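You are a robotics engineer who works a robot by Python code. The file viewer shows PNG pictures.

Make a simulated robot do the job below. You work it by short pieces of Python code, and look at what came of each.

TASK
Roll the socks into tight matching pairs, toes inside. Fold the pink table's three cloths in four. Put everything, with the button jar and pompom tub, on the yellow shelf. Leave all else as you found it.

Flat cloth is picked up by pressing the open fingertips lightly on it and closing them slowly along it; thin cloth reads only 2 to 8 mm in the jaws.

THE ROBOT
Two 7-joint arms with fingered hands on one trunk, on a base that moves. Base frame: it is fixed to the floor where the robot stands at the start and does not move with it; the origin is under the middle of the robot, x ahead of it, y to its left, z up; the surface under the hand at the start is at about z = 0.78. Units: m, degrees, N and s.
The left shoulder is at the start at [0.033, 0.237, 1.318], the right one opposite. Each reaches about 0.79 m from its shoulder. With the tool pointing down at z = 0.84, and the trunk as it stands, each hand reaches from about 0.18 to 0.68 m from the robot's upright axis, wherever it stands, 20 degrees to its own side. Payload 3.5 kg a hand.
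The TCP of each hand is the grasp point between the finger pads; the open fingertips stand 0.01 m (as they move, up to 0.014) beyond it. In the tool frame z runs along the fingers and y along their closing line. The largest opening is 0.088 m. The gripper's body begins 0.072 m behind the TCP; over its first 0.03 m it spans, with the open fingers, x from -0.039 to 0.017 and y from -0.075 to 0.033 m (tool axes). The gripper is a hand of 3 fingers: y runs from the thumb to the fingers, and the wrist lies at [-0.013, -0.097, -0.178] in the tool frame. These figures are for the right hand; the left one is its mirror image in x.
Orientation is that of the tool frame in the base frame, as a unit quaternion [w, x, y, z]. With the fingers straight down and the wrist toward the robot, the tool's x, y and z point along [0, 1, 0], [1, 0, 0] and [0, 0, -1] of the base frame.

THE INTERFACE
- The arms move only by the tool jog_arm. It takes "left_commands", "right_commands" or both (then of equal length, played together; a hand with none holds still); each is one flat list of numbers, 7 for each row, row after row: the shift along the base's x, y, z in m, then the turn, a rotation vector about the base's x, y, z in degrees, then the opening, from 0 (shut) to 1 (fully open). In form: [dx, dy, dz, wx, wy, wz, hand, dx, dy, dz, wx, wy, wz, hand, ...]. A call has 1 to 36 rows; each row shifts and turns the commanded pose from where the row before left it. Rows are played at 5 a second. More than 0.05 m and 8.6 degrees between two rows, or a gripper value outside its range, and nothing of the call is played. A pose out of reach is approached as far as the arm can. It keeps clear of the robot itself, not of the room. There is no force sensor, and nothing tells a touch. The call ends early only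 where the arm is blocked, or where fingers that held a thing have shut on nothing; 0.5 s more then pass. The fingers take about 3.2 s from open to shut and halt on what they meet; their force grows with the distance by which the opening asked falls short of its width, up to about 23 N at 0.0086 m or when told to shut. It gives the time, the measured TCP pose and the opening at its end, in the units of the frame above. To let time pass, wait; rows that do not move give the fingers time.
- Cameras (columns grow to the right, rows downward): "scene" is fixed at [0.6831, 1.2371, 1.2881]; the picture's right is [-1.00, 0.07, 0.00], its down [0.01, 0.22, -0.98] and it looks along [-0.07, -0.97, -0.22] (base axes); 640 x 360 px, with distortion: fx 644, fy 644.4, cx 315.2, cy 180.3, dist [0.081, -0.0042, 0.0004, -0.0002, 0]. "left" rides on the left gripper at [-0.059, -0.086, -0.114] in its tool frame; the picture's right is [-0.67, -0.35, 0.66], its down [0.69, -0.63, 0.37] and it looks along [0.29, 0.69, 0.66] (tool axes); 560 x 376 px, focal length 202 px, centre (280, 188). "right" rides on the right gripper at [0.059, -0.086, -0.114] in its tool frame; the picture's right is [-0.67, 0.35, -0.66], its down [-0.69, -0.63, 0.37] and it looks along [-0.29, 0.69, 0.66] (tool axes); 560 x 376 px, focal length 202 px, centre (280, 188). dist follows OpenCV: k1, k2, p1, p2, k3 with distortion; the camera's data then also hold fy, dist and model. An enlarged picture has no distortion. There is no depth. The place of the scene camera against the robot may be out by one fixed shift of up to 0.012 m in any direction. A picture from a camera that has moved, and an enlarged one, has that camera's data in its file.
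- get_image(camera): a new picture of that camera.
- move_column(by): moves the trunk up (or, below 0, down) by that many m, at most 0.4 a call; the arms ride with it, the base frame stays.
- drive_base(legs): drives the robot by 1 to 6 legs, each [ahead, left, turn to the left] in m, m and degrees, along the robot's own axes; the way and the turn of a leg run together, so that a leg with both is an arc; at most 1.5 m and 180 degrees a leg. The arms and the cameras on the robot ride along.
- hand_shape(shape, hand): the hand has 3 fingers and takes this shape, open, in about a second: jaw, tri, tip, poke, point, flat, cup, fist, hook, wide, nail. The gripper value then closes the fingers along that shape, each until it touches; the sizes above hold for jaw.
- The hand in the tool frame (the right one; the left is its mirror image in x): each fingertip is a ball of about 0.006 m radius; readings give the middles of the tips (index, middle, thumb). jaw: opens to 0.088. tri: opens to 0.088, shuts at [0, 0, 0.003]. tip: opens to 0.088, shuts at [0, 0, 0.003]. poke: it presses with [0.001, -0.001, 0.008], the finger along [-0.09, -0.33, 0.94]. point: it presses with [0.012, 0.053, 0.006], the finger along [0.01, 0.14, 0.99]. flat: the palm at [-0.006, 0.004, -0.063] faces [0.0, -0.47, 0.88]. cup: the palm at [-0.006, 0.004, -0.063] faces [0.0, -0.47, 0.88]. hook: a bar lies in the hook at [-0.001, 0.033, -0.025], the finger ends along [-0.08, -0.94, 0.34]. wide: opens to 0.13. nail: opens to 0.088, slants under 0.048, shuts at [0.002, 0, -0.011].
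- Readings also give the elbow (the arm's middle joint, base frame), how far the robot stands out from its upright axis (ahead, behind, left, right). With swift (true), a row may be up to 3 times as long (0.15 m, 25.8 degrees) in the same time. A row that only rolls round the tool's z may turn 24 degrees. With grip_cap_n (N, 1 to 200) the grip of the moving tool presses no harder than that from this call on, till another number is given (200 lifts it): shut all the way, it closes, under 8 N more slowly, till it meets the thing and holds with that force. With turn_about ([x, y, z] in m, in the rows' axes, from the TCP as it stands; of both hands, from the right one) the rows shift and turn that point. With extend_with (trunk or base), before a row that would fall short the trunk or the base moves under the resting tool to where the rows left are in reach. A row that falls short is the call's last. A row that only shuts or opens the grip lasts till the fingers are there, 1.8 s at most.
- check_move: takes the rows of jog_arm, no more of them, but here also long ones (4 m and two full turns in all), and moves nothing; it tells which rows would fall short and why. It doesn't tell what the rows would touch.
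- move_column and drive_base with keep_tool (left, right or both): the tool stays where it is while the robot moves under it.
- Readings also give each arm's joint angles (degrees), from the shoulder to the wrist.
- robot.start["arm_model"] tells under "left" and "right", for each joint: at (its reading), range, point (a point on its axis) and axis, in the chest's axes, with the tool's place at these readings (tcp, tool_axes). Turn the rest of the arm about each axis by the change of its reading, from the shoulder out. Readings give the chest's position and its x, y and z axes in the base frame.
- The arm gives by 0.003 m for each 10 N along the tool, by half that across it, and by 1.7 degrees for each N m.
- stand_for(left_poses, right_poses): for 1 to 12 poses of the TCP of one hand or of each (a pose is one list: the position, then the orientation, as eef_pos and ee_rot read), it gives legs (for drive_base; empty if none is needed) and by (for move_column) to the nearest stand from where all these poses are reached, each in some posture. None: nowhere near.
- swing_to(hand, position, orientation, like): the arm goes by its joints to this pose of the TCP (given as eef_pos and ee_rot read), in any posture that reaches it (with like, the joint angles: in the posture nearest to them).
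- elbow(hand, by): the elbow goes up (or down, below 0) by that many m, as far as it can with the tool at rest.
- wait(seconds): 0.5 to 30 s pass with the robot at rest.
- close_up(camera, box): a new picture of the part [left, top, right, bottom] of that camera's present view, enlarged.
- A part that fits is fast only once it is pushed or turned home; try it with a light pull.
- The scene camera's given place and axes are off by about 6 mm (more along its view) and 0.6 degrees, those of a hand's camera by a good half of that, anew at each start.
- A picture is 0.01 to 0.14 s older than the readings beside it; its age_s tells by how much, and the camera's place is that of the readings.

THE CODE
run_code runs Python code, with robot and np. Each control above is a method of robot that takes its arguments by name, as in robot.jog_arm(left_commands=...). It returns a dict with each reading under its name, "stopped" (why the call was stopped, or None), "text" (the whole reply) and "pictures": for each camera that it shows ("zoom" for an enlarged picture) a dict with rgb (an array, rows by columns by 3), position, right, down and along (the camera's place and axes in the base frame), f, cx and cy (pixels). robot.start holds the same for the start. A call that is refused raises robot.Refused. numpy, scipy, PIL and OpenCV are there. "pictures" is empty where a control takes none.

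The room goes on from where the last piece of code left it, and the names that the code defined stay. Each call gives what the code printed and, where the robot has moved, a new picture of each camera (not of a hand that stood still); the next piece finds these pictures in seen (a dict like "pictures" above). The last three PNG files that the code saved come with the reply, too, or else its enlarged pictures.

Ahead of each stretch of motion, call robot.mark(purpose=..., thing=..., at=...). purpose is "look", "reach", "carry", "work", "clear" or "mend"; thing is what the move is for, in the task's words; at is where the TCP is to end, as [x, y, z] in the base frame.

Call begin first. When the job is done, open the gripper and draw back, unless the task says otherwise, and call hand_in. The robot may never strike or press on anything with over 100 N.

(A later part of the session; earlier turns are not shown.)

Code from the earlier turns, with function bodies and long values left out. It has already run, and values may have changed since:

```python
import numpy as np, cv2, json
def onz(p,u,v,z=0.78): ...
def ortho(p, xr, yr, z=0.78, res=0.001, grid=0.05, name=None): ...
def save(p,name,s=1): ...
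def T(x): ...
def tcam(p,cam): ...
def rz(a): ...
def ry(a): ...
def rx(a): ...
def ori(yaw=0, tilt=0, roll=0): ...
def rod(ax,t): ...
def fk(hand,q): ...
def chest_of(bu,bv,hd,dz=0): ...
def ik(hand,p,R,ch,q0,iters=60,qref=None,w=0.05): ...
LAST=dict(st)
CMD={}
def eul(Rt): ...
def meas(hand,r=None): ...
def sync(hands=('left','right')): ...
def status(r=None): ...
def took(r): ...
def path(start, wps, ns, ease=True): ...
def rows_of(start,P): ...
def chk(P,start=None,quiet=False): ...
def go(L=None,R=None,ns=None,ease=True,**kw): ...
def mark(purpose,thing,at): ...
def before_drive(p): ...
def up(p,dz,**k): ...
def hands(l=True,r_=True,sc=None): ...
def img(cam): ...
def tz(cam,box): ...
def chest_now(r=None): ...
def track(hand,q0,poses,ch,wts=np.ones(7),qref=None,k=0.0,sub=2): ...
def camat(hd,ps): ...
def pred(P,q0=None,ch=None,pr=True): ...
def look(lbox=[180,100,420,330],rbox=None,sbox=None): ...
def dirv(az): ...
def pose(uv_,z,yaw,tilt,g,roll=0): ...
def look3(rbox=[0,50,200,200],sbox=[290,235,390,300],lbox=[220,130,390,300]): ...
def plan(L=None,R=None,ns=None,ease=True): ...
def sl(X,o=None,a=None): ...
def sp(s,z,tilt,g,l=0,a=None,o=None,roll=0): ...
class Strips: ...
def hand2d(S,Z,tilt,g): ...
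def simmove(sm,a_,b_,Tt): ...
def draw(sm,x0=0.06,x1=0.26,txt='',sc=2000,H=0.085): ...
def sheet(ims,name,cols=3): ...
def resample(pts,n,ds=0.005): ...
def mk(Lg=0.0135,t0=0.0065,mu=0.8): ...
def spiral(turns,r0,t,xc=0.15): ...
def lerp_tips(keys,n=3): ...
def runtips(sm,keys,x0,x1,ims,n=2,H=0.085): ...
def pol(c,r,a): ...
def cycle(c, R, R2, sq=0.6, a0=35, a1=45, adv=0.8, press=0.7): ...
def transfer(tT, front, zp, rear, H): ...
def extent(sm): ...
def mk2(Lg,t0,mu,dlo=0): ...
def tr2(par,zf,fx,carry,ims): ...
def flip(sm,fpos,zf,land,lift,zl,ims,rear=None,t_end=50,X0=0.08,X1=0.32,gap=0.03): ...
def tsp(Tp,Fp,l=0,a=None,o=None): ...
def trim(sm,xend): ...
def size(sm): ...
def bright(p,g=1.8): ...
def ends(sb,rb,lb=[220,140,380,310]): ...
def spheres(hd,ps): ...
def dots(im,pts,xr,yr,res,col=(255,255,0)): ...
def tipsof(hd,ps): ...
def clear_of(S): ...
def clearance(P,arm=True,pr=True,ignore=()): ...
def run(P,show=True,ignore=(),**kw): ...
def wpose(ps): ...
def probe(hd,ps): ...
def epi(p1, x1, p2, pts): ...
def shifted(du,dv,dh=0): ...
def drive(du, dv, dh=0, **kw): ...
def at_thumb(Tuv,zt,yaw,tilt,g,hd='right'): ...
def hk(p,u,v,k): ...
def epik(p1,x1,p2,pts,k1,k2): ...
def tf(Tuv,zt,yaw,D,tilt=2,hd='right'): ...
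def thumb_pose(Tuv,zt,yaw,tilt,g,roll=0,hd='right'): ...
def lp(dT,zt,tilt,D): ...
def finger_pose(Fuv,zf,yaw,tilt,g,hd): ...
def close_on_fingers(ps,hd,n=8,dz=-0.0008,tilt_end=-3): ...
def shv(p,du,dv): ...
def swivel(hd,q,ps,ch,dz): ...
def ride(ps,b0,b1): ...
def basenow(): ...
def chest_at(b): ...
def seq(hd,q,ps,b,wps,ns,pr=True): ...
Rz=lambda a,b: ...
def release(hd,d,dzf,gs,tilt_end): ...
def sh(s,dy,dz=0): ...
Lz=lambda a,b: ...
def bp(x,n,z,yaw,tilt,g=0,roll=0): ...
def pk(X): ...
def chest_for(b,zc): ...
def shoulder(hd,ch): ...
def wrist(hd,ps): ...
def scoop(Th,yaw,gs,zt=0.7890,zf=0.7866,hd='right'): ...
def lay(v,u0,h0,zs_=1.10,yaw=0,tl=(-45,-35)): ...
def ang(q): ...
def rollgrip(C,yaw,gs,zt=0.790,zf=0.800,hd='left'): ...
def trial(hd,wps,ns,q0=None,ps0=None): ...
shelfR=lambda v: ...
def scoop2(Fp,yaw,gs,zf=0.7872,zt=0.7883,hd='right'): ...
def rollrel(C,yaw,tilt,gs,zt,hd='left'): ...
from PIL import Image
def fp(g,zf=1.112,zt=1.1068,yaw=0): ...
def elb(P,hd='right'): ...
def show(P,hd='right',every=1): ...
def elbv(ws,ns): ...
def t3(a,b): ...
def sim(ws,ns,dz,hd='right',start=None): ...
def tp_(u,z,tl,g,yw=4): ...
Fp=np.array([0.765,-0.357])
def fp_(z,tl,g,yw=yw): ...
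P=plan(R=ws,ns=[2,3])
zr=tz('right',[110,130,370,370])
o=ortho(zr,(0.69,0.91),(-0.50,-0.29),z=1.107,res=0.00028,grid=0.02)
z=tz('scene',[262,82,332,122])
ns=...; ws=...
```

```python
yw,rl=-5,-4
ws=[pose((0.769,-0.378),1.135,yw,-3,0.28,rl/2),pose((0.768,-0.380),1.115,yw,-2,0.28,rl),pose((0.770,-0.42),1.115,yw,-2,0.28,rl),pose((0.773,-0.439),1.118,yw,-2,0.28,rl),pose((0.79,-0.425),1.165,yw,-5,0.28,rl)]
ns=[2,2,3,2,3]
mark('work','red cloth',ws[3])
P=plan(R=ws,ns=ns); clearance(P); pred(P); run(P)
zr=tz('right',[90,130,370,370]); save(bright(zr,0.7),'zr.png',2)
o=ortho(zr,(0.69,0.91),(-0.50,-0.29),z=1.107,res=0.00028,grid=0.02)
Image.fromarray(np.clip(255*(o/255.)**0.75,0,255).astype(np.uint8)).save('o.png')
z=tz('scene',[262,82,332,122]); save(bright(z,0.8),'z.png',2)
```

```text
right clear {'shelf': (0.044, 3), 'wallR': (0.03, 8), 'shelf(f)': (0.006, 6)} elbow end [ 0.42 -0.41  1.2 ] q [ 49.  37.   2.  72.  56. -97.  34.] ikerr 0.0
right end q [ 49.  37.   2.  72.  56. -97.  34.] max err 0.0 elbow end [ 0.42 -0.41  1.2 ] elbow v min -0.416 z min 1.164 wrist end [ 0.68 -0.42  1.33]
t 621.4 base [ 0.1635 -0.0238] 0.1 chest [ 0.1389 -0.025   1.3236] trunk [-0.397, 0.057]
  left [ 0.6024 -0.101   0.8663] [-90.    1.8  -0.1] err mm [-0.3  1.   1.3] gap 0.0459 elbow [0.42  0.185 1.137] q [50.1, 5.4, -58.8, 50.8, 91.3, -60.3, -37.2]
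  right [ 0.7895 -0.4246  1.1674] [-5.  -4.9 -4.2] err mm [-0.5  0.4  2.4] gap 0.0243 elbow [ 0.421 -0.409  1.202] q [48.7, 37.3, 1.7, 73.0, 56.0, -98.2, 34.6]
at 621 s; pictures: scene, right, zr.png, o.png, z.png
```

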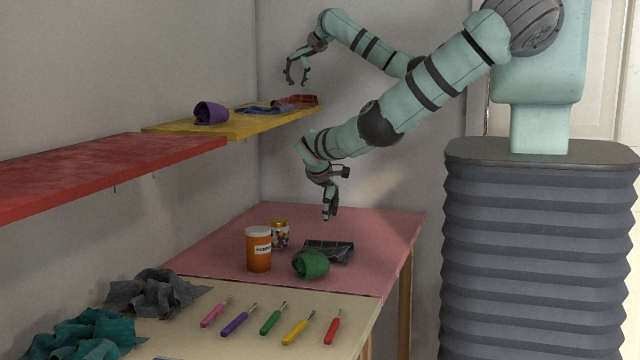

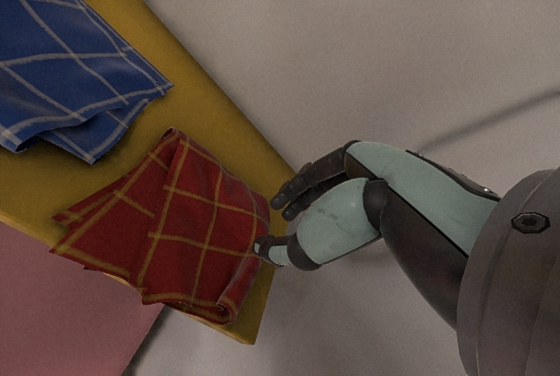

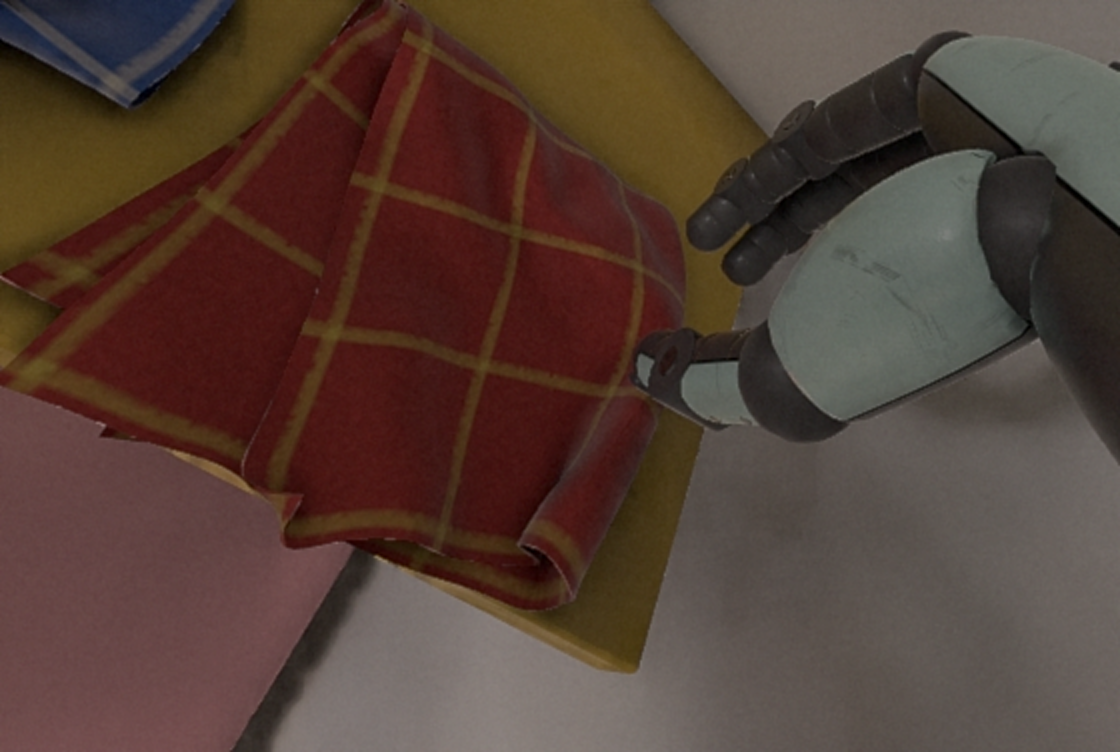

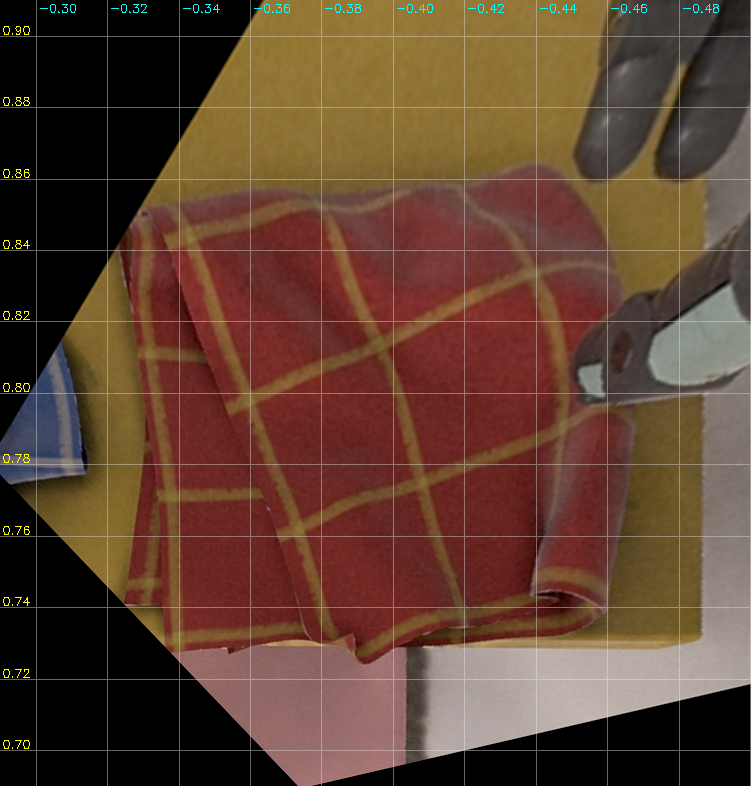

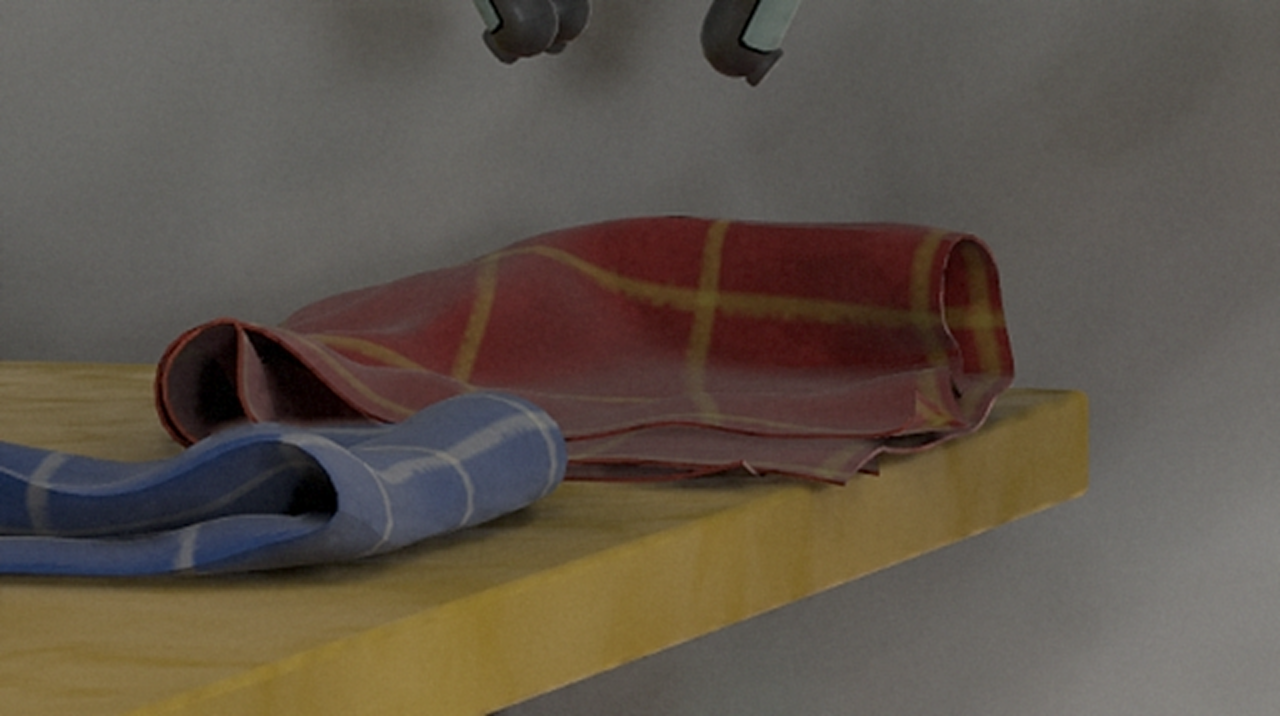

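```python
zr=tz('right',[110,255,200,335]); save(bright(zr,0.6),'zr.png',2)
z=tz('scene',[300,94,322,111]); save(bright(z,0.7),'z.png',2)
```

```text
at 621 s; pictures: zr.png, z.png
```

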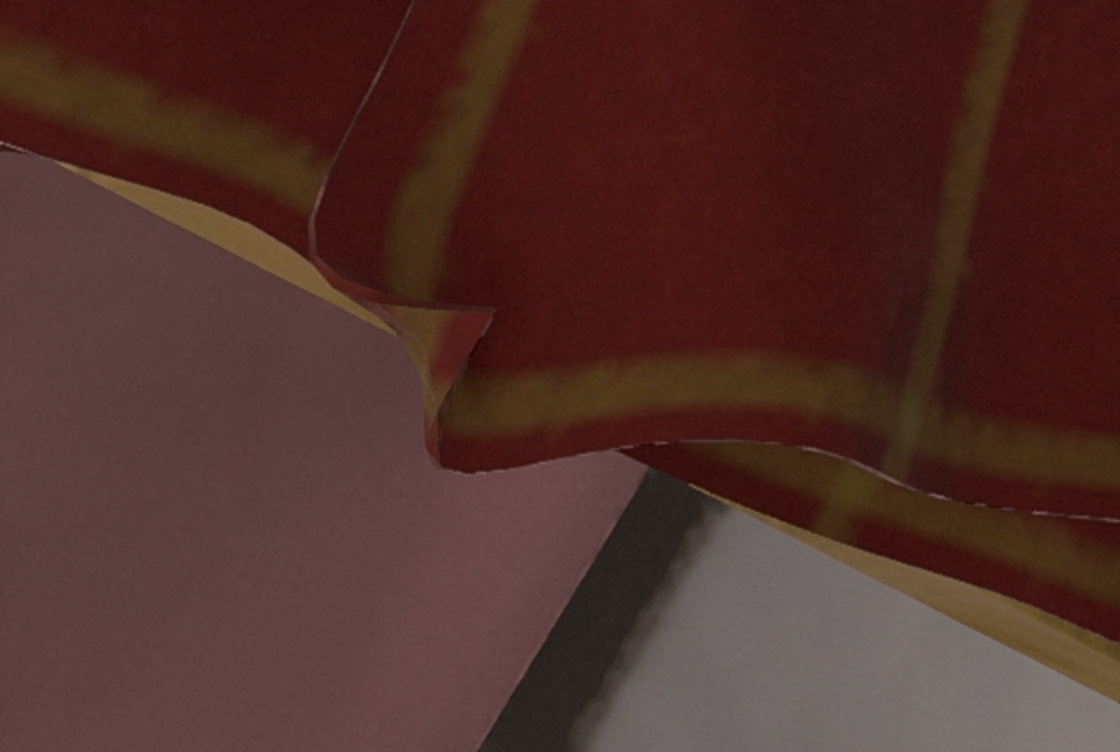

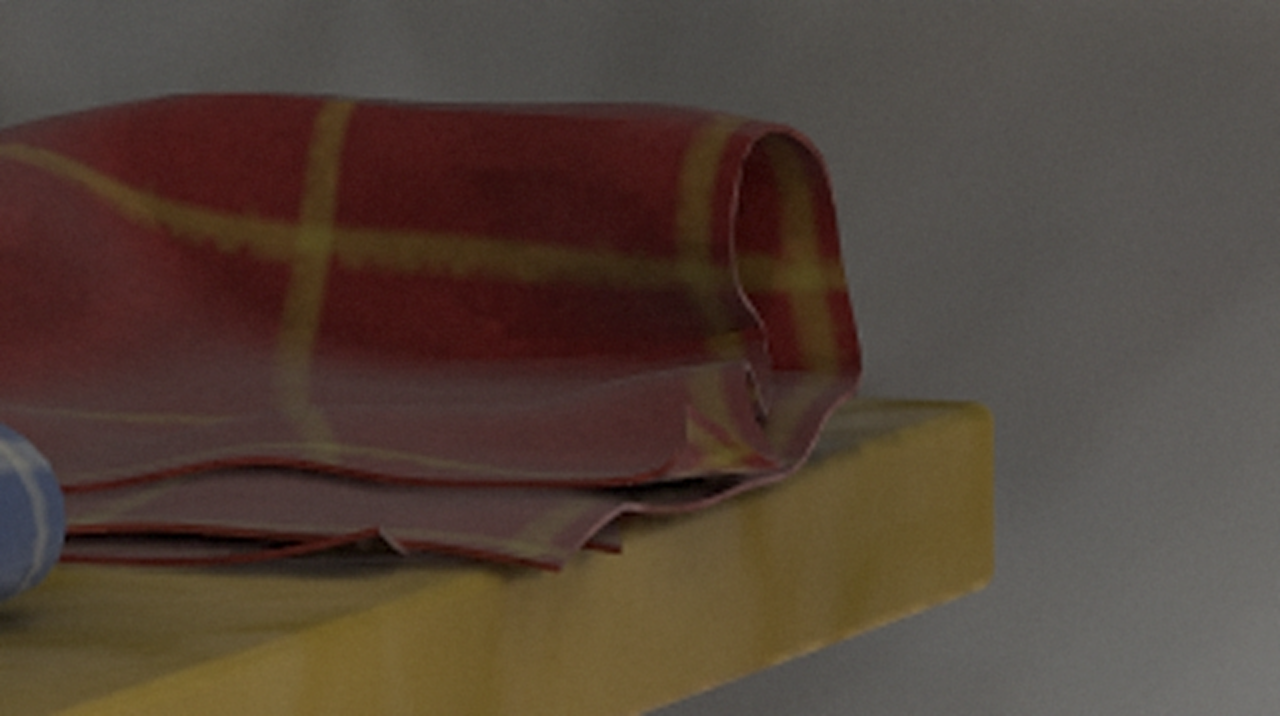

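```python
for n,a,b in [('ear tip',(688,405),(493,310)),('ear end',(780,465),(440,465)),('ear side',(660,478),(312,250)),('hump',(745,362),(790,447)),('hump2',(748,364),(720,440)),('dip',(765,415),(1050,512))]:
    print(n,t3(a,b))
for x,y in [(200,195),(620,450),(760,520),(950,565)]: print(np.round(onz(zr,x/2,y/2,1.105),4))
for x,y in [(60,160),(700,490),(1110,700)]: print('edge',np.round(onz(zr,x/2,y/2,1.10),4))
```

```text
ear tip (array([ 0.7312, -0.3882,  1.1109]), [0.0007, 0.0007])
ear end (array([ 0.7237, -0.3924,  1.1053]), [0.0006, 0.0006])
ear side (array([ 0.7307, -0.3776,  1.1054]), [0.0007, 0.0007])
hump (array([ 0.7319, -0.4101,  1.1127]), [0.0004, 0.0004])
hump2 (array([ 0.7303, -0.4053,  1.113 ]), [0.0005, 0.0005])
dip (array([ 0.7372, -0.4345,  1.1054]), [0.0004, 0.0004])
[ 0.7314 -0.3699  1.105 ]
[ 0.7292 -0.4021  1.105 ]
[ 0.7291 -0.4136  1.105 ]
[ 0.7318 -0.4287  1.105 ]
edge [ 0.7307 -0.3627  1.1   ]
edge [ 0.7299 -0.4104  1.1   ]
edge [ 0.7295 -0.4492  1.1   ]
at 621 s; pictures: none, as the robot has not moved
```

```python
Fp=np.array([0.754,-0.409]); yw=-2; rl=0
def fp_(z,tl,g,yw=yw): return finger_pose(Fp+[0.001,0],z-0.0023,yw,tl,g,'right')
def fz(zf,zt,g):
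    d=0.013+0.086*g
    return fp_(zf,-np.degrees(np.arcsin(np.clip((zf-zt+0.001)/d,-0.5,0.5))),g)
S=[fz(1.135,1.133,0.32),fz(1.1145,1.112,0.32),fz(1.1135,1.112,0.24),fz(1.1135,1.112,0.16),fz(1.1135,1.112,0.08),fz(1.114,1.112,0.0)]
for s in S: print(np.round(s,3),np.round(tipsof('right',s)+[-0.001,0,0.0023],4).tolist())
ns=[3,2,1,1,1,1]
sim(S,ns,0.0); clearance(plan(R=S,ns=ns))
```

```text
[ 0.735 -0.406  1.134 -2.    -4.246  0.     0.32 ] [[0.7543, -0.4, 1.135], [0.7537, -0.418, 1.135], [0.714, -0.4056, 1.133]]
[ 0.735 -0.406  1.113 -2.    -4.955  0.     0.32 ] [[0.7543, -0.4, 1.1145], [0.7537, -0.418, 1.1145], [0.714, -0.4056, 1.112]]
[ 0.738 -0.406  1.113 -2.    -4.262  0.     0.24 ] [[0.7543, -0.4, 1.1135], [0.7537, -0.418, 1.1135], [0.721, -0.4058, 1.112]]
[ 0.742 -0.407  1.113 -2.    -5.361  0.     0.16 ] [[0.7543, -0.4, 1.1135], [0.7537, -0.418, 1.1135], [0.728, -0.4061, 1.1121]]
[ 0.745 -0.407  1.113 -2.    -7.224  0.     0.08 ] [[0.7543, -0.4, 1.1135], [0.7537, -0.418, 1.1135], [0.7351, -0.4063, 1.1121]]
[  0.749  -0.407   1.113  -2.    -13.342   0.      0.   ] [[0.7543, -0.4, 1.114], [0.7537, -0.418, 1.114], [0.7422, -0.4066, 1.1122]]
   [0.735, -0.406, 1.134, -2.0, -4.246, 0.0, 0.32] err 0.0000 elb v -0.430 z 1.154 [36.0, 36.0, 6.0, 88.0, 63.0, -103.0, 38.0] sw 0.462
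   [0.735, -0.406, 1.113, -2.0, -4.955, 0.0, 0.32] err 0.0000 elb v -0.429 z 1.144 [34.0, 36.0, 6.0, 88.0, 60.0, -98.0, 36.0] sw 0.462
   [0.738, -0.406, 1.113, -2.0, -4.262, 0.0, 0.24] err 0.0000 elb v -0.428 z 1.147 [35.0, 35.0, 5.0, 87.0, 61.0, -99.0, 36.0] sw 0.467
   [0.742, -0.407, 1.113, -2.0, -5.361, 0.0, 0.16] err 0.0000 elb v -0.428 z 1.146 [35.0, 35.0, 5.0, 87.0, 60.0, -97.0, 35.0] sw 0.467
   [0.745, -0.407, 1.113, -2.0, -7.224, 0.0, 0.08] err 0.0000 elb v -0.428 z 1.143 [34.0, 35.0, 5.0, 87.0, 58.0, -94.0, 34.0] sw 0.466
   [0.749, -0.407, 1.113, -2.0, -13.342, 0.0, 0.0] err 0.0000 elb v -0.428 z 1.131 [31.0, 34.0, 6.0, 90.0, 54.0, -86.0, 31.0] sw 0.455
right clear {'shelf': (0.042, 8), 'wallR': (0.044, 8), 'shelf(f)': (0.003, 8)} elbow end [ 0.36 -0.42  1.13] q [ 31.  34.   6.  90.  54. -86.  31.] ikerr 0.0
at 621 s; pictures: none, as the robot has not moved
```

```python
Fp=np.array([0.754,-0.407])
S=[fz(1.135,1.133,0.32),fz(1.1145,1.112,0.32),fz(1.1135,1.112,0.22),fz(1.1135,1.112,0.13)]
mark('mend','red cloth',S[-1])
P=plan(R=S,ns=[3,2,1,1]); run(P)
zr=tz('right',[200,190,320,300]); save(bright(zr,0.55),'zr.png',2)
z=tz('scene',[294,92,324,112]); save(bright(z,0.7),'z.png',2)
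```

```text
t 623.3 base [ 0.1635 -0.0238] 0.1 chest [ 0.1386 -0.0253  1.3236] trunk [-0.397, 0.057]
  left [ 0.6023 -0.1011  0.8664] [-90.    1.8  -0.1] err mm [-0.3  0.8  1.4] gap 0.0459 elbow [0.42  0.185 1.137] q [50.1, 5.4, -58.8, 50.7, 91.3, -60.3, -37.2]
  right [ 0.7417 -0.4049  1.115 ] [-2.1 -6.1 -0.4] err mm [-1.4 -0.3  2. ] gap 0.0154 elbow [ 0.371 -0.419  1.145] q [34.5, 35.5, 4.8, 88.2, 59.1, -96.8, 35.9]
at 624 s; pictures: scene, right, zr.png, z.png
```

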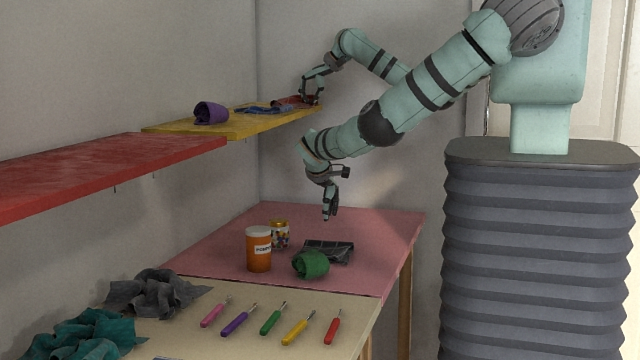

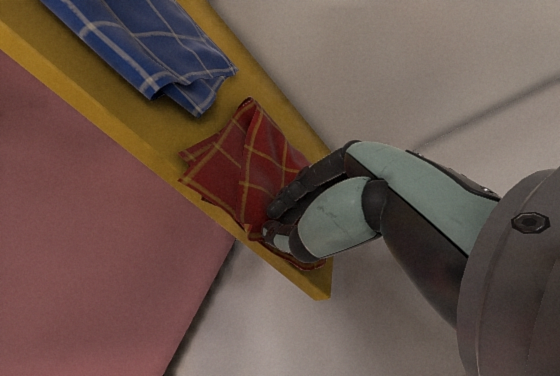

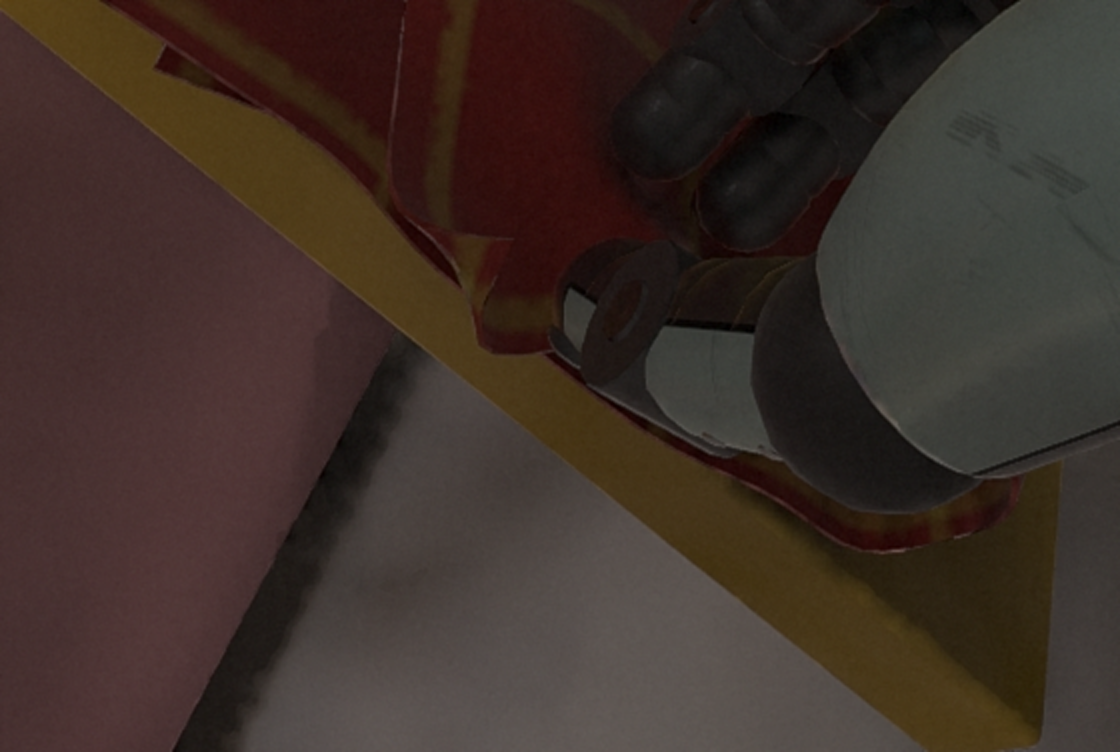

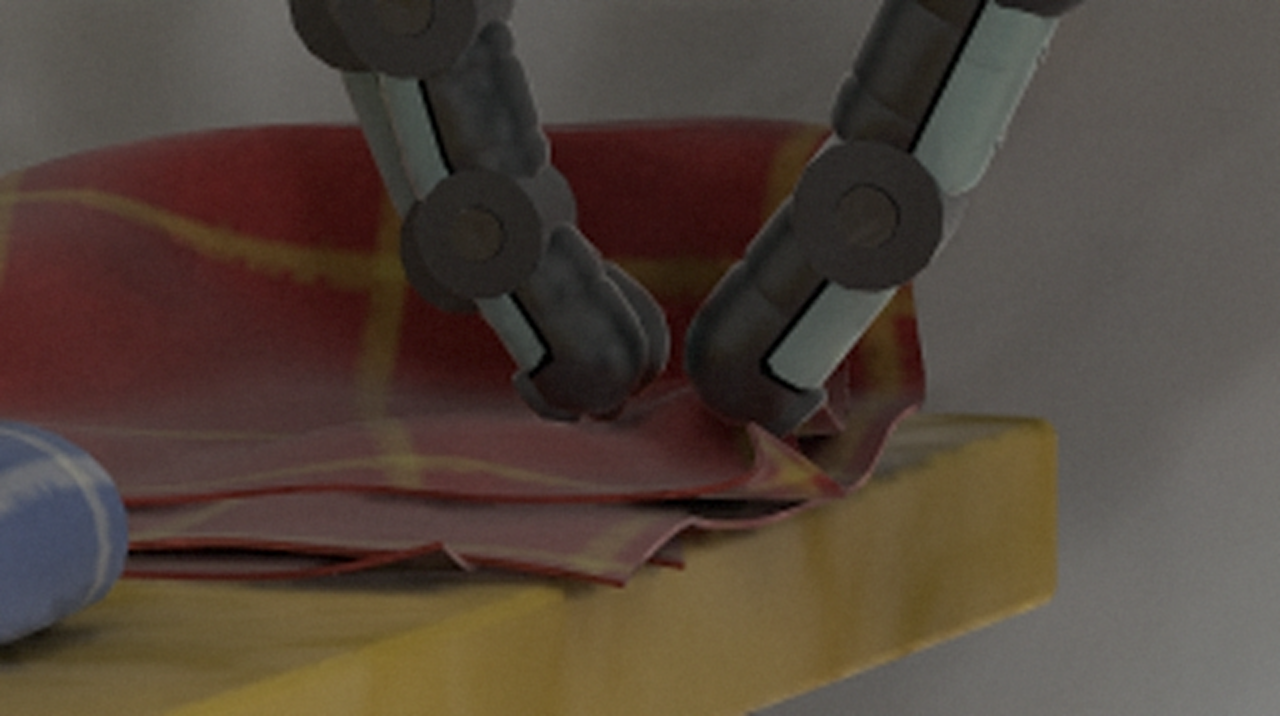

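```python
def cp(u,zc,g,tl=-1.5): # centre pose, zc = height of ball centres
    return pose((u+0.0013,-0.404),zc+0.0028-0.002,-2,tl,g)
S=[cp(0.754,1.1155,0.29),cp(0.754,1.1105,0.29),cp(0.754,1.1105,0.21),cp(0.754,1.1105,0.13),cp(0.754,1.1108,0.06),cp(0.754,1.1112,0.0),cp(0.754,1.1112,0.0),cp(0.754,1.122,0.0)]
for s in S[:6]: print(np.round(tipsof('right',s)+[-0.0013,0,0.002],4).tolist())
P=plan(R=S,ns=[2,1,1,1,1,1,1,2]); run(P)
zr=tz('right',[170,160,330,310]); save(bright(zr,0.55),'zr.png',2)
z=tz('scene',[286,88,324,112]); save(bright(z,0.7),'z.png',2)
```

```text
[[0.7731, -0.3977, 1.1158], [0.7724, -0.4157, 1.1158], [0.7353, -0.4033, 1.1158]]
[[0.7731, -0.3977, 1.1108], [0.7724, -0.4157, 1.1108], [0.7353, -0.4033, 1.1108]]
[[0.7695, -0.3975, 1.1107], [0.7689, -0.4155, 1.1107], [0.7388, -0.4035, 1.1109]]
[[0.766, -0.3974, 1.1106], [0.7654, -0.4154, 1.1106], [0.7423, -0.4036, 1.111]]
[[0.763, -0.3973, 1.1108], [0.7623, -0.4153, 1.1108], [0.7454, -0.4037, 1.1114]]
[[0.7603, -0.3972, 1.1112], [0.7597, -0.4152, 1.1112], [0.7481, -0.4038, 1.1118]]
time_s: 626.7
left_eef_pos: [0.5298, -0.3037, 0.8664]
left_ee_rot: [-0.016, 0.984, -0.176, 0.002]
left_finger_gap: 0.0459
left_shape: jaw
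left_fingertips: [[-0.0045, 0.0291, 0.0039], [0.0086, 0.0297, 0.0033], [-0.0005, -0.0295, 0.0021]]
left_joint angles: [50.1, 5.4, -58.8, 50.7, 91.3, -60.3, -37.2]
left_elbow: [0.458, 0.028, 1.137]
right_eef_pos: [0.5672, -0.6411, 1.1249]
right_ee_rot: [0.014, 0.831, 0.555, 0.007]
right_finger_gap: 0.0
right_shape: jaw
right_fingertips: [[0.0052, 0.0058, 0.0044], [-0.0091, 0.004, 0.0029], [-0.0006, -0.0048, 0.0028]]
right_joint angles: [40.5, 35.8, 3.6, 81.2, 61.8, -101.6, 36.8]
right_elbow: [0.227, -0.525, 1.1671]
right joints allow a turn about the tool's z of: [110.0, -70.0]
trunk travel left (down, up): [-0.398, 0.057]
robot x, y, heading: [0.1451, -0.0791, -20.2]
stands out: [0.63, 0.26, 0.3, 0.46]
chest position: [0.1213, -0.0717, 1.3236]
chest axes: [[0.9392, -0.3432, -0.0124], [0.3433, 0.9392, 0.0012], [0.0112, -0.0054, 0.9999]]
stopped in row 10 (right hand): the held thing left the tool; the commanded pose is now the measured one
STOPPED: stopped in row 10 (right hand): the held thing left the tool; the commanded pose is now the measured one
t 626.7 base [ 0.1635 -0.0238] 0.1 chest [ 0.1386 -0.0252  1.3236] trunk [-0.398, 0.057]
  left [ 0.6023 -0.101   0.8664] [-90.    1.8  -0.1] err mm [-0.3  0.9  1.4] gap 0.0459 elbow [0.42  0.185 1.137] q [50.1, 5.4, -58.8, 50.7, 91.3, -60.3, -37.2]
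  right [ 0.7544 -0.4045  1.1249] [-2.2 -1.8 -0.2] err mm [-0.9 -0.5  2.1] gap 0.0 elbow [ 0.395 -0.414  1.167] q [40.5, 35.8, 3.6, 81.2, 61.8, -101.6, 36.8]
Traceback (most recent call last):
  File "code370", line 5, in <module>
    P=plan(R=S,ns=[2,1,1,1,1,1,1,2]); run(P)
                                      ~~~^^^
  File "code79", line 38, in run
    return _run(P,show=show,**kw)
  File "code10", line 69, in run
    sync(list(P)); raise RuntimeError('stopped: '+str(r['stopped']))
                   ^^^^^^^^^^^^^^^^^^^^^^^^^^^^^^^^^^^^^^^^^^^^^^^^^
RuntimeError: stopped: stopped in row 10 (right hand): the held thing left the tool; the commanded pose is now the measured one
at 627 s; pictures: scene, right
```

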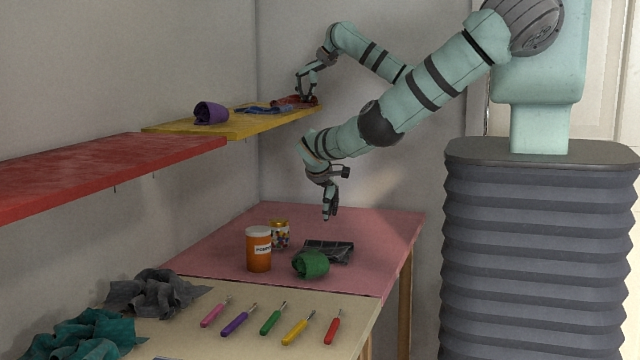

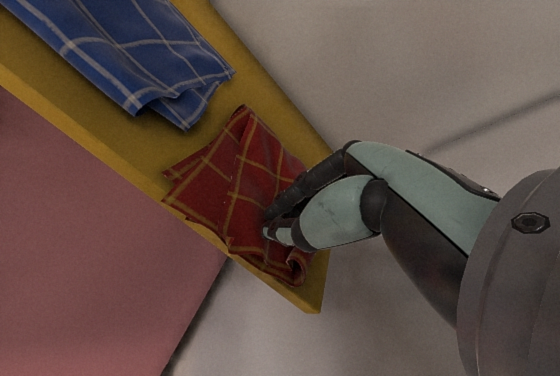

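```python
print(CMD['right'])
zr=tz('right',[170,160,330,310]); save(bright(zr,0.55),'zr.png',2)
z=tz('scene',[286,88,324,112]); save(bright(z,0.7),'z.png',2)
```

```text
[ 0.7544 -0.4045  1.1249 -2.221  -1.7807 -0.2242  0.    ]
at 627 s; pictures: zr.png, z.png
```

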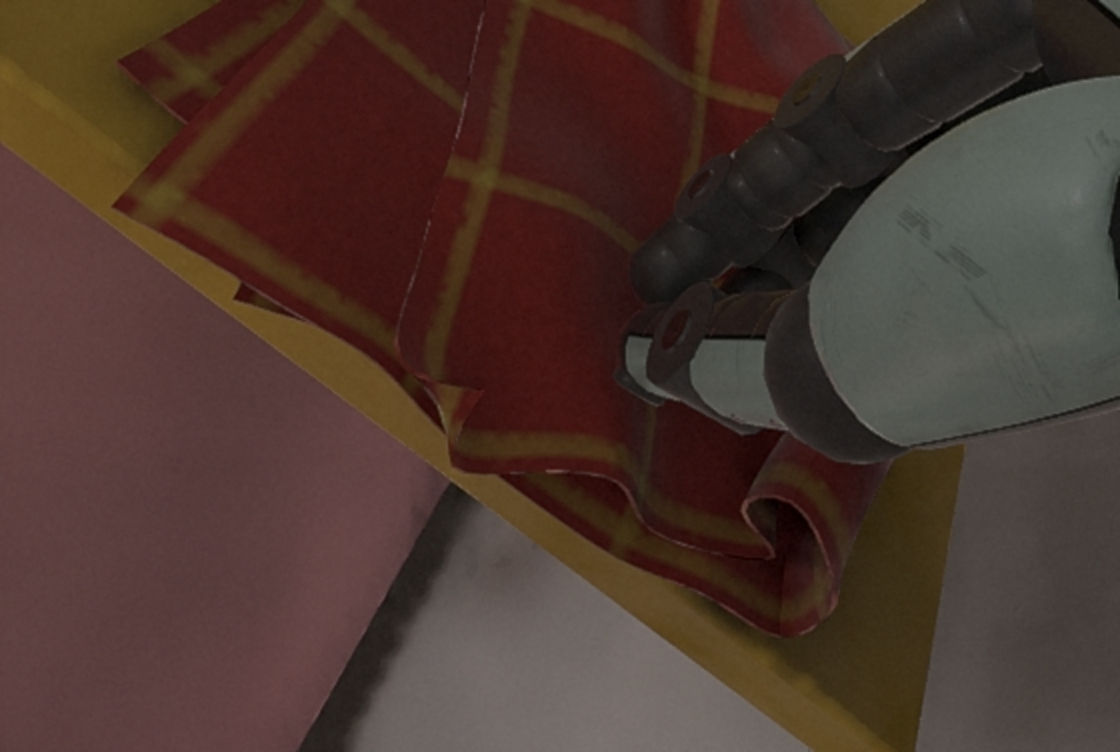

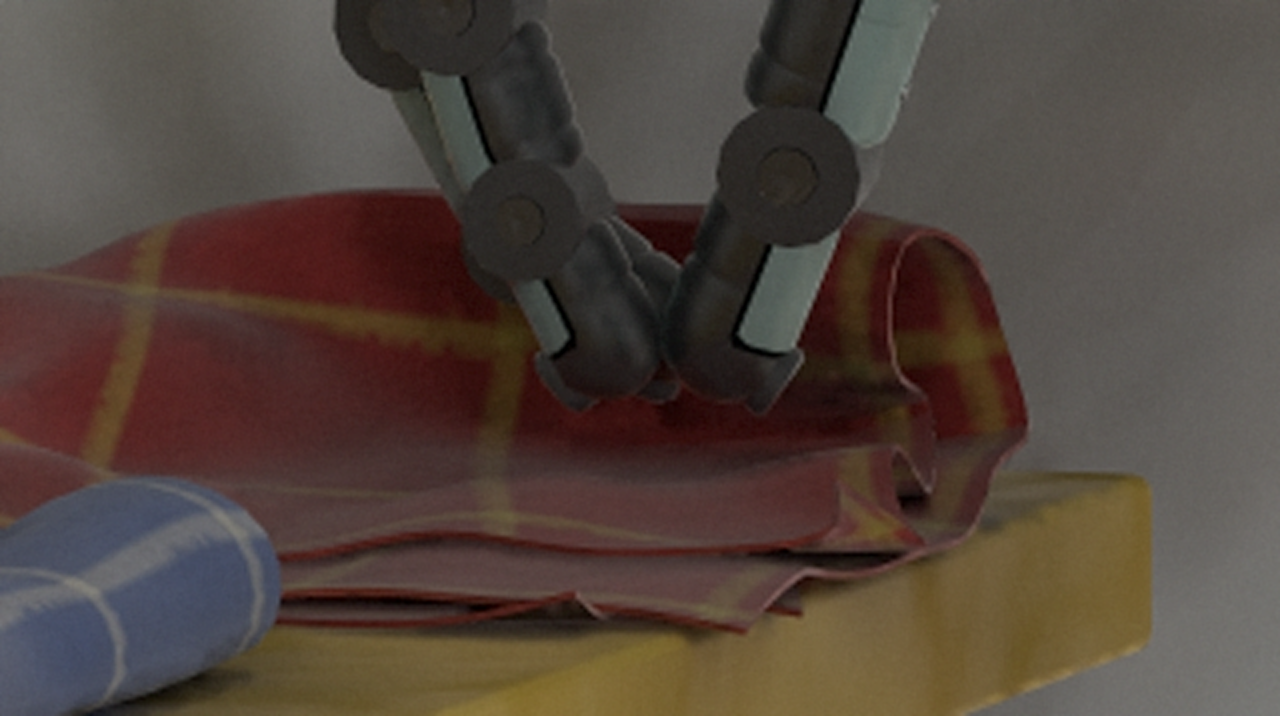

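```python
V=-0.406; du,dzz=0.001,-0.0022
def tp_(u,z,tl,g,yw=-12,rl=-6,v=None): return thumb_pose((u+du,V if v is None else v),z+dzz,yw,tl,g,rl)
for yw,rl in [(-12,0),(-12,-8),(-18,-8)]:
    S=[tp_(0.722,1.128,-18,0.15,yw,rl,-0.40),tp_(0.712,1.110,-38,0.27,yw,rl),tp_(0.725,1.1088,-42,0.27,yw,rl),tp_(0.738,1.1092,-42,0.22,yw,rl)]
    ns=[2,3,1,2]; print(yw,rl); sim(S,ns,0.0); clearance(plan(R=S,ns=ns))
    for s in S[1:]: print(np.round(tipsof('right',s)-[du,0,dzz],4).tolist())
```

```text
-12 0
   [0.734, -0.402, 1.132, -12.0, -18.0, 0.0, 0.15] err 0.0000 elb v -0.419 z 1.136 [33.0, 35.0, 4.0, 94.0, 51.0, -95.0, 44.0] sw 0.443
   [0.726, -0.409, 1.12, -12.0, -38.0, 0.0, 0.27] err 0.0000 elb v -0.420 z 1.092 [18.0, 32.0, 4.0, 106.0, 28.0, -68.0, 43.0] sw 0.400
   [0.738, -0.408, 1.12, -12.0, -42.0, 0.0, 0.27] err 0.0000 elb v -0.416 z 1.082 [14.0, 31.0, 4.0, 107.0, 20.0, -58.0, 42.0] sw 0.397
   [0.749, -0.408, 1.119, -12.0, -42.0, 0.0, 0.22] err 0.0000 elb v -0.408 z 1.081 [16.0, 30.0, 3.0, 102.0, 14.0, -50.0, 41.0] sw 0.414
right clear {'shelf': (0.037, 8), 'wallR': (0.033, 3), 'shelf(f)': (0.0, 8)} elbow end [ 0.29 -0.41  1.08] q [ 17.  29.   3. 101.  13. -49.  41.] ikerr 0.0
[[0.7416, -0.4051, 1.1312], [0.7379, -0.4227, 1.1312], [0.712, -0.406, 1.11]]
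[[0.7531, -0.4048, 1.132], [0.7494, -0.4224, 1.132], [0.725, -0.406, 1.1088]]
[[0.7629, -0.4041, 1.1294], [0.7592, -0.4217, 1.1294], [0.738, -0.406, 1.1092]]
-12 -8
   [0.734, -0.402, 1.132, -12.0, -18.0, -8.0, 0.15] err 0.0000 elb v -0.416 z 1.147 [36.0, 35.0, 2.0, 90.0, 52.0, -99.0, 43.0] sw 0.455
   [0.726, -0.408, 1.12, -12.0, -38.0, -8.0, 0.27] err 0.0000 elb v -0.422 z 1.113 [25.0, 35.0, -1.0, 104.0, 30.0, -85.0, 49.0] sw 0.407
   [0.738, -0.408, 1.12, -12.0, -42.0, -8.0, 0.27] err 0.0000 elb v -0.426 z 1.101 [20.0, 35.0, -2.0, 106.0, 21.0, -74.0, 50.0] sw 0.398
   [0.749, -0.408, 1.119, -12.0, -42.0, -8.0, 0.22] err 0.0000 elb v -0.419 z 1.089 [16.0, 33.0, -4.0, 104.0, 4.0, -58.0, 53.0] sw 0.406
right clear {'shelf': (0.035, 9), 'wallR': (0.027, 5), 'shelf(f)': (0.0, 9)} elbow end [ 0.3  -0.42  1.09] q [ 18.  33.  -4. 101.   3. -57.  53.] ikerr 0.0
[[0.7422, -0.4055, 1.1305], [0.7369, -0.4226, 1.1324], [0.712, -0.406, 1.11]]
[[0.7537, -0.4052, 1.1313], [0.7483, -0.4222, 1.1331], [0.725, -0.406, 1.1088]]
[[0.7635, -0.4045, 1.1287], [0.7581, -0.4216, 1.1306], [0.738, -0.406, 1.1092]]
-18 -8
   [0.734, -0.403, 1.132, -18.0, -18.0, -8.0, 0.15] err 0.0000 elb v -0.412 z 1.146 [36.0, 35.0, 1.0, 91.0, 50.0, -100.0, 47.0] sw 0.454
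   [0.725, -0.41, 1.12, -18.0, -38.0, -8.0, 0.27] err 0.0000 elb v -0.418 z 1.115 [26.0, 34.0, -4.0, 104.0, 27.0, -90.0, 57.0] sw 0.409
   [0.737, -0.409, 1.12, -18.0, -42.0, -8.0, 0.27] err 0.0000 elb v -0.425 z 1.105 [21.0, 35.0, -6.0, 106.0, 16.0, -80.0, 60.0] sw 0.399
   [0.749, -0.409, 1.119, -18.0, -42.0, -8.0, 0.22] err 0.0000 elb v -0.424 z 1.096 [18.0, 35.0, -8.0, 104.0, -1.0, -66.0, 65.0] sw 0.407
right clear {'shelf': (0.034, 9), 'wallR': (0.026, 6), 'shelf(f)': (0.0, 9)} elbow end [ 0.31 -0.42  1.1 ] q [ 20.  34.  -9. 101.  -1. -65.  65.] ikerr 0.0
[[0.742, -0.4086, 1.1305], [0.7351, -0.4251, 1.1324], [0.712, -0.406, 1.11]]
[[0.7536, -0.4082, 1.1313], [0.7465, -0.4246, 1.1331], [0.725, -0.406, 1.1088]]
[[0.7635, -0.4071, 1.1287], [0.7564, -0.4236, 1.1306], [0.738, -0.406, 1.1092]]
at 627 s; pictures: none, as the robot has not moved
```

```python
yw,rl=-8,0; V=-0.405
S=[tp_(0.722,1.126,-18,0.15,yw,rl,-0.40),tp_(0.712,1.1095,-38,0.27,yw,rl),tp_(0.725,1.1082,-42,0.27,yw,rl),tp_(0.737,1.1086,-42,0.24,yw,rl)]
ns=[2,3,1,2]; sim(S,ns,0.0)
mark('mend','red cloth',S[-1])
P=plan(R=S,ns=ns); clearance(P); run(P)
zr=tz('right',[190,180,330,310]); save(bright(zr,0.5),'zr.png',2)
z=tz('scene',[292,90,326,112]); save(bright(z,0.7),'z.png',2)
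```

```text
[0.734, -0.402, 1.13, -8.0, -18.0, 0.0, 0.15] err 0.0000 elb v -0.423 z 1.136 [32.0, 35.0, 5.0, 93.0, 53.0, -94.0, 41.0] sw 0.445
   [0.726, -0.407, 1.12, -8.0, -38.0, 0.0, 0.27] err 0.0000 elb v -0.420 z 1.091 [17.0, 32.0, 6.0, 105.0, 33.0, -65.0, 36.0] sw 0.402
   [0.738, -0.407, 1.119, -8.0, -42.0, 0.0, 0.27] err 0.0000 elb v -0.417 z 1.080 [14.0, 30.0, 6.0, 106.0, 26.0, -55.0, 34.0] sw 0.400
   [0.749, -0.407, 1.119, -8.0, -42.0, 0.0, 0.24] err 0.0000 elb v -0.410 z 1.079 [16.0, 29.0, 6.0, 102.0, 21.0, -47.0, 32.0] sw 0.416
right clear {'shelf': (0.038, 8), 'wallR': (0.032, 3), 'shelf(f)': (-0.0, 8)} elbow end [ 0.29 -0.4   1.08] q [ 16.  29.   5. 100.  21. -46.  31.] ikerr 0.0
t 629.0 base [ 0.1633 -0.0238] 0.1 chest [ 0.1332 -0.0243  1.3236] trunk [-0.398, 0.057]
  left [ 0.5998 -0.1009  0.8676] [-90.    1.8   0. ] err mm [-2.9  1.1  2.6] gap 0.0459 elbow [0.42  0.183 1.138] q [50.3, 5.1, -58.6, 49.9, 91.6, -60.4, -37.8]
  right [ 0.7432 -0.4063  1.1218] [ -7.9 -41.9  -0.1] err mm [-5.6  0.2  2.8] gap 0.0235 elbow [ 0.289 -0.406  1.081] q [16.2, 29.0, 5.4, 101.4, 21.6, -47.9, 31.8]
at 629 s; pictures: scene, right, zr.png, z.png
```

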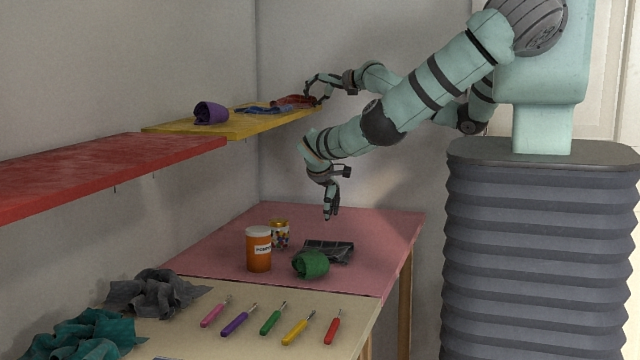

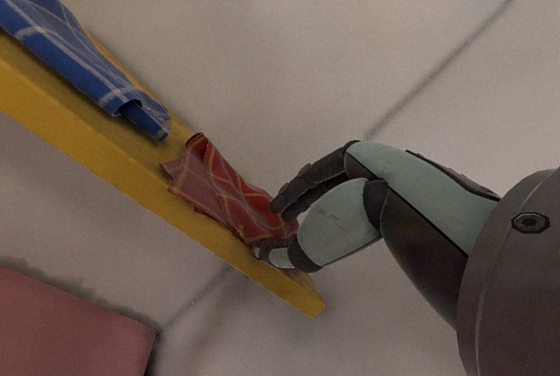

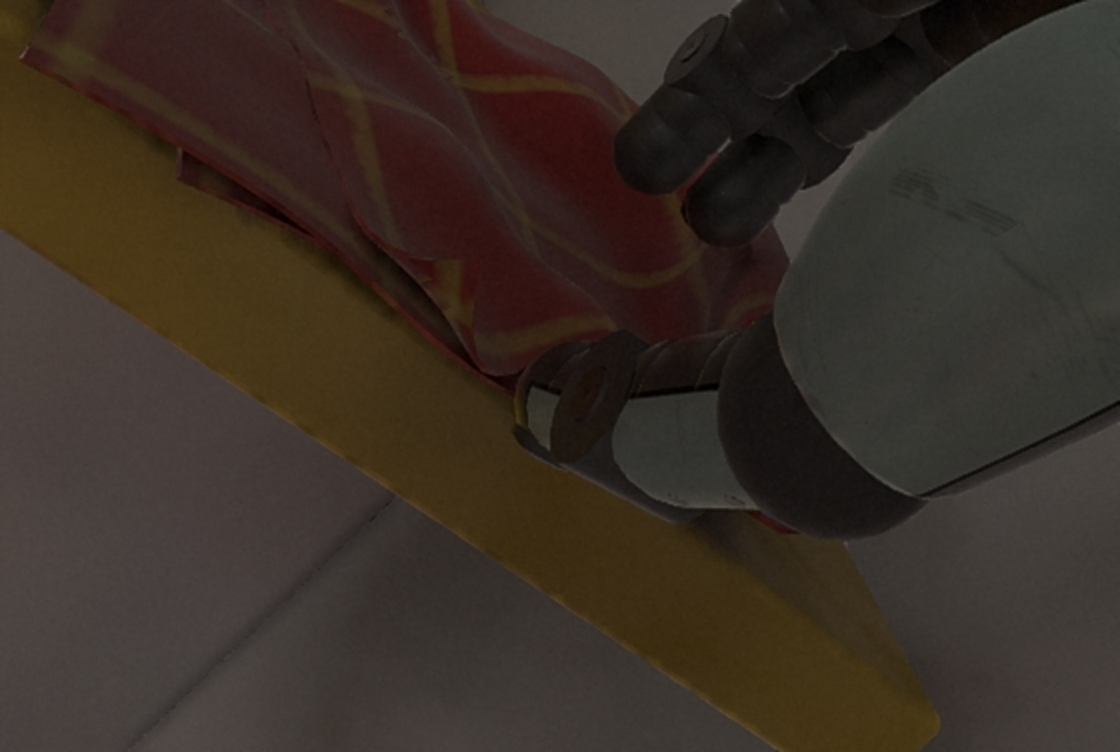

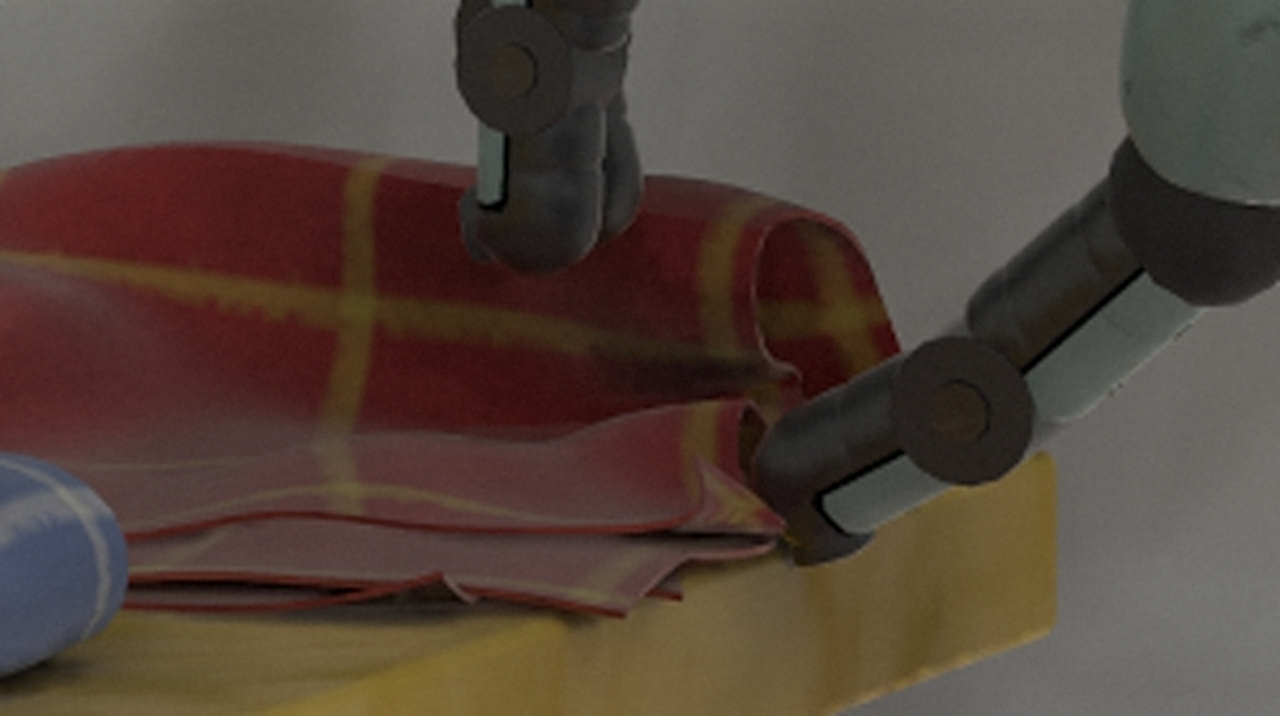

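```python
print(LAST['right_fingertips'])
S=[tp_(0.722,1.1086,-42,0.24,yw,rl),tp_(0.722,1.1112,-44,0.24,yw,rl)]
mark('mend','red cloth',S[-1])
P=plan(R=S,ns=[1,1]); run(P)
print(LAST['right_fingertips'])
zr=tz('right',[190,180,330,310]); save(bright(zr,0.5),'zr.png',2)
z=tz('scene',[296,90,330,112]); save(bright(z,0.7),'z.png',2)
```

```text
[[0.0051, 0.014, 0.002], [-0.0094, 0.0167, 0.0024], [-0.0027, -0.0217, 0.0032]]
t 629.9 base [ 0.1636 -0.0238] 0.1 chest [ 0.1371 -0.0249  1.3236] trunk [-0.398, 0.057]
  left [ 0.6016 -0.1005  0.8666] [-90.    1.8  -0.1] err mm [-1.   1.5  1.6] gap 0.0459 elbow [0.42  0.185 1.137] q [50.1, 5.4, -58.8, 50.6, 91.4, -60.3, -37.3]
  right [ 0.7324 -0.4059  1.1221] [ -7.9 -44.   -0.2] err mm [-1.   0.6  0.2] gap 0.0208 elbow [ 0.273 -0.404  1.073] q [13.0, 28.2, 6.3, 104.9, 19.6, -45.6, 31.6]
[[0.0049, 0.0159, 0.003], [-0.0094, 0.0167, 0.0024], [0.0001, -0.0169, 0.0034]]
at 630 s; pictures: scene, right, zr.png, z.png
```

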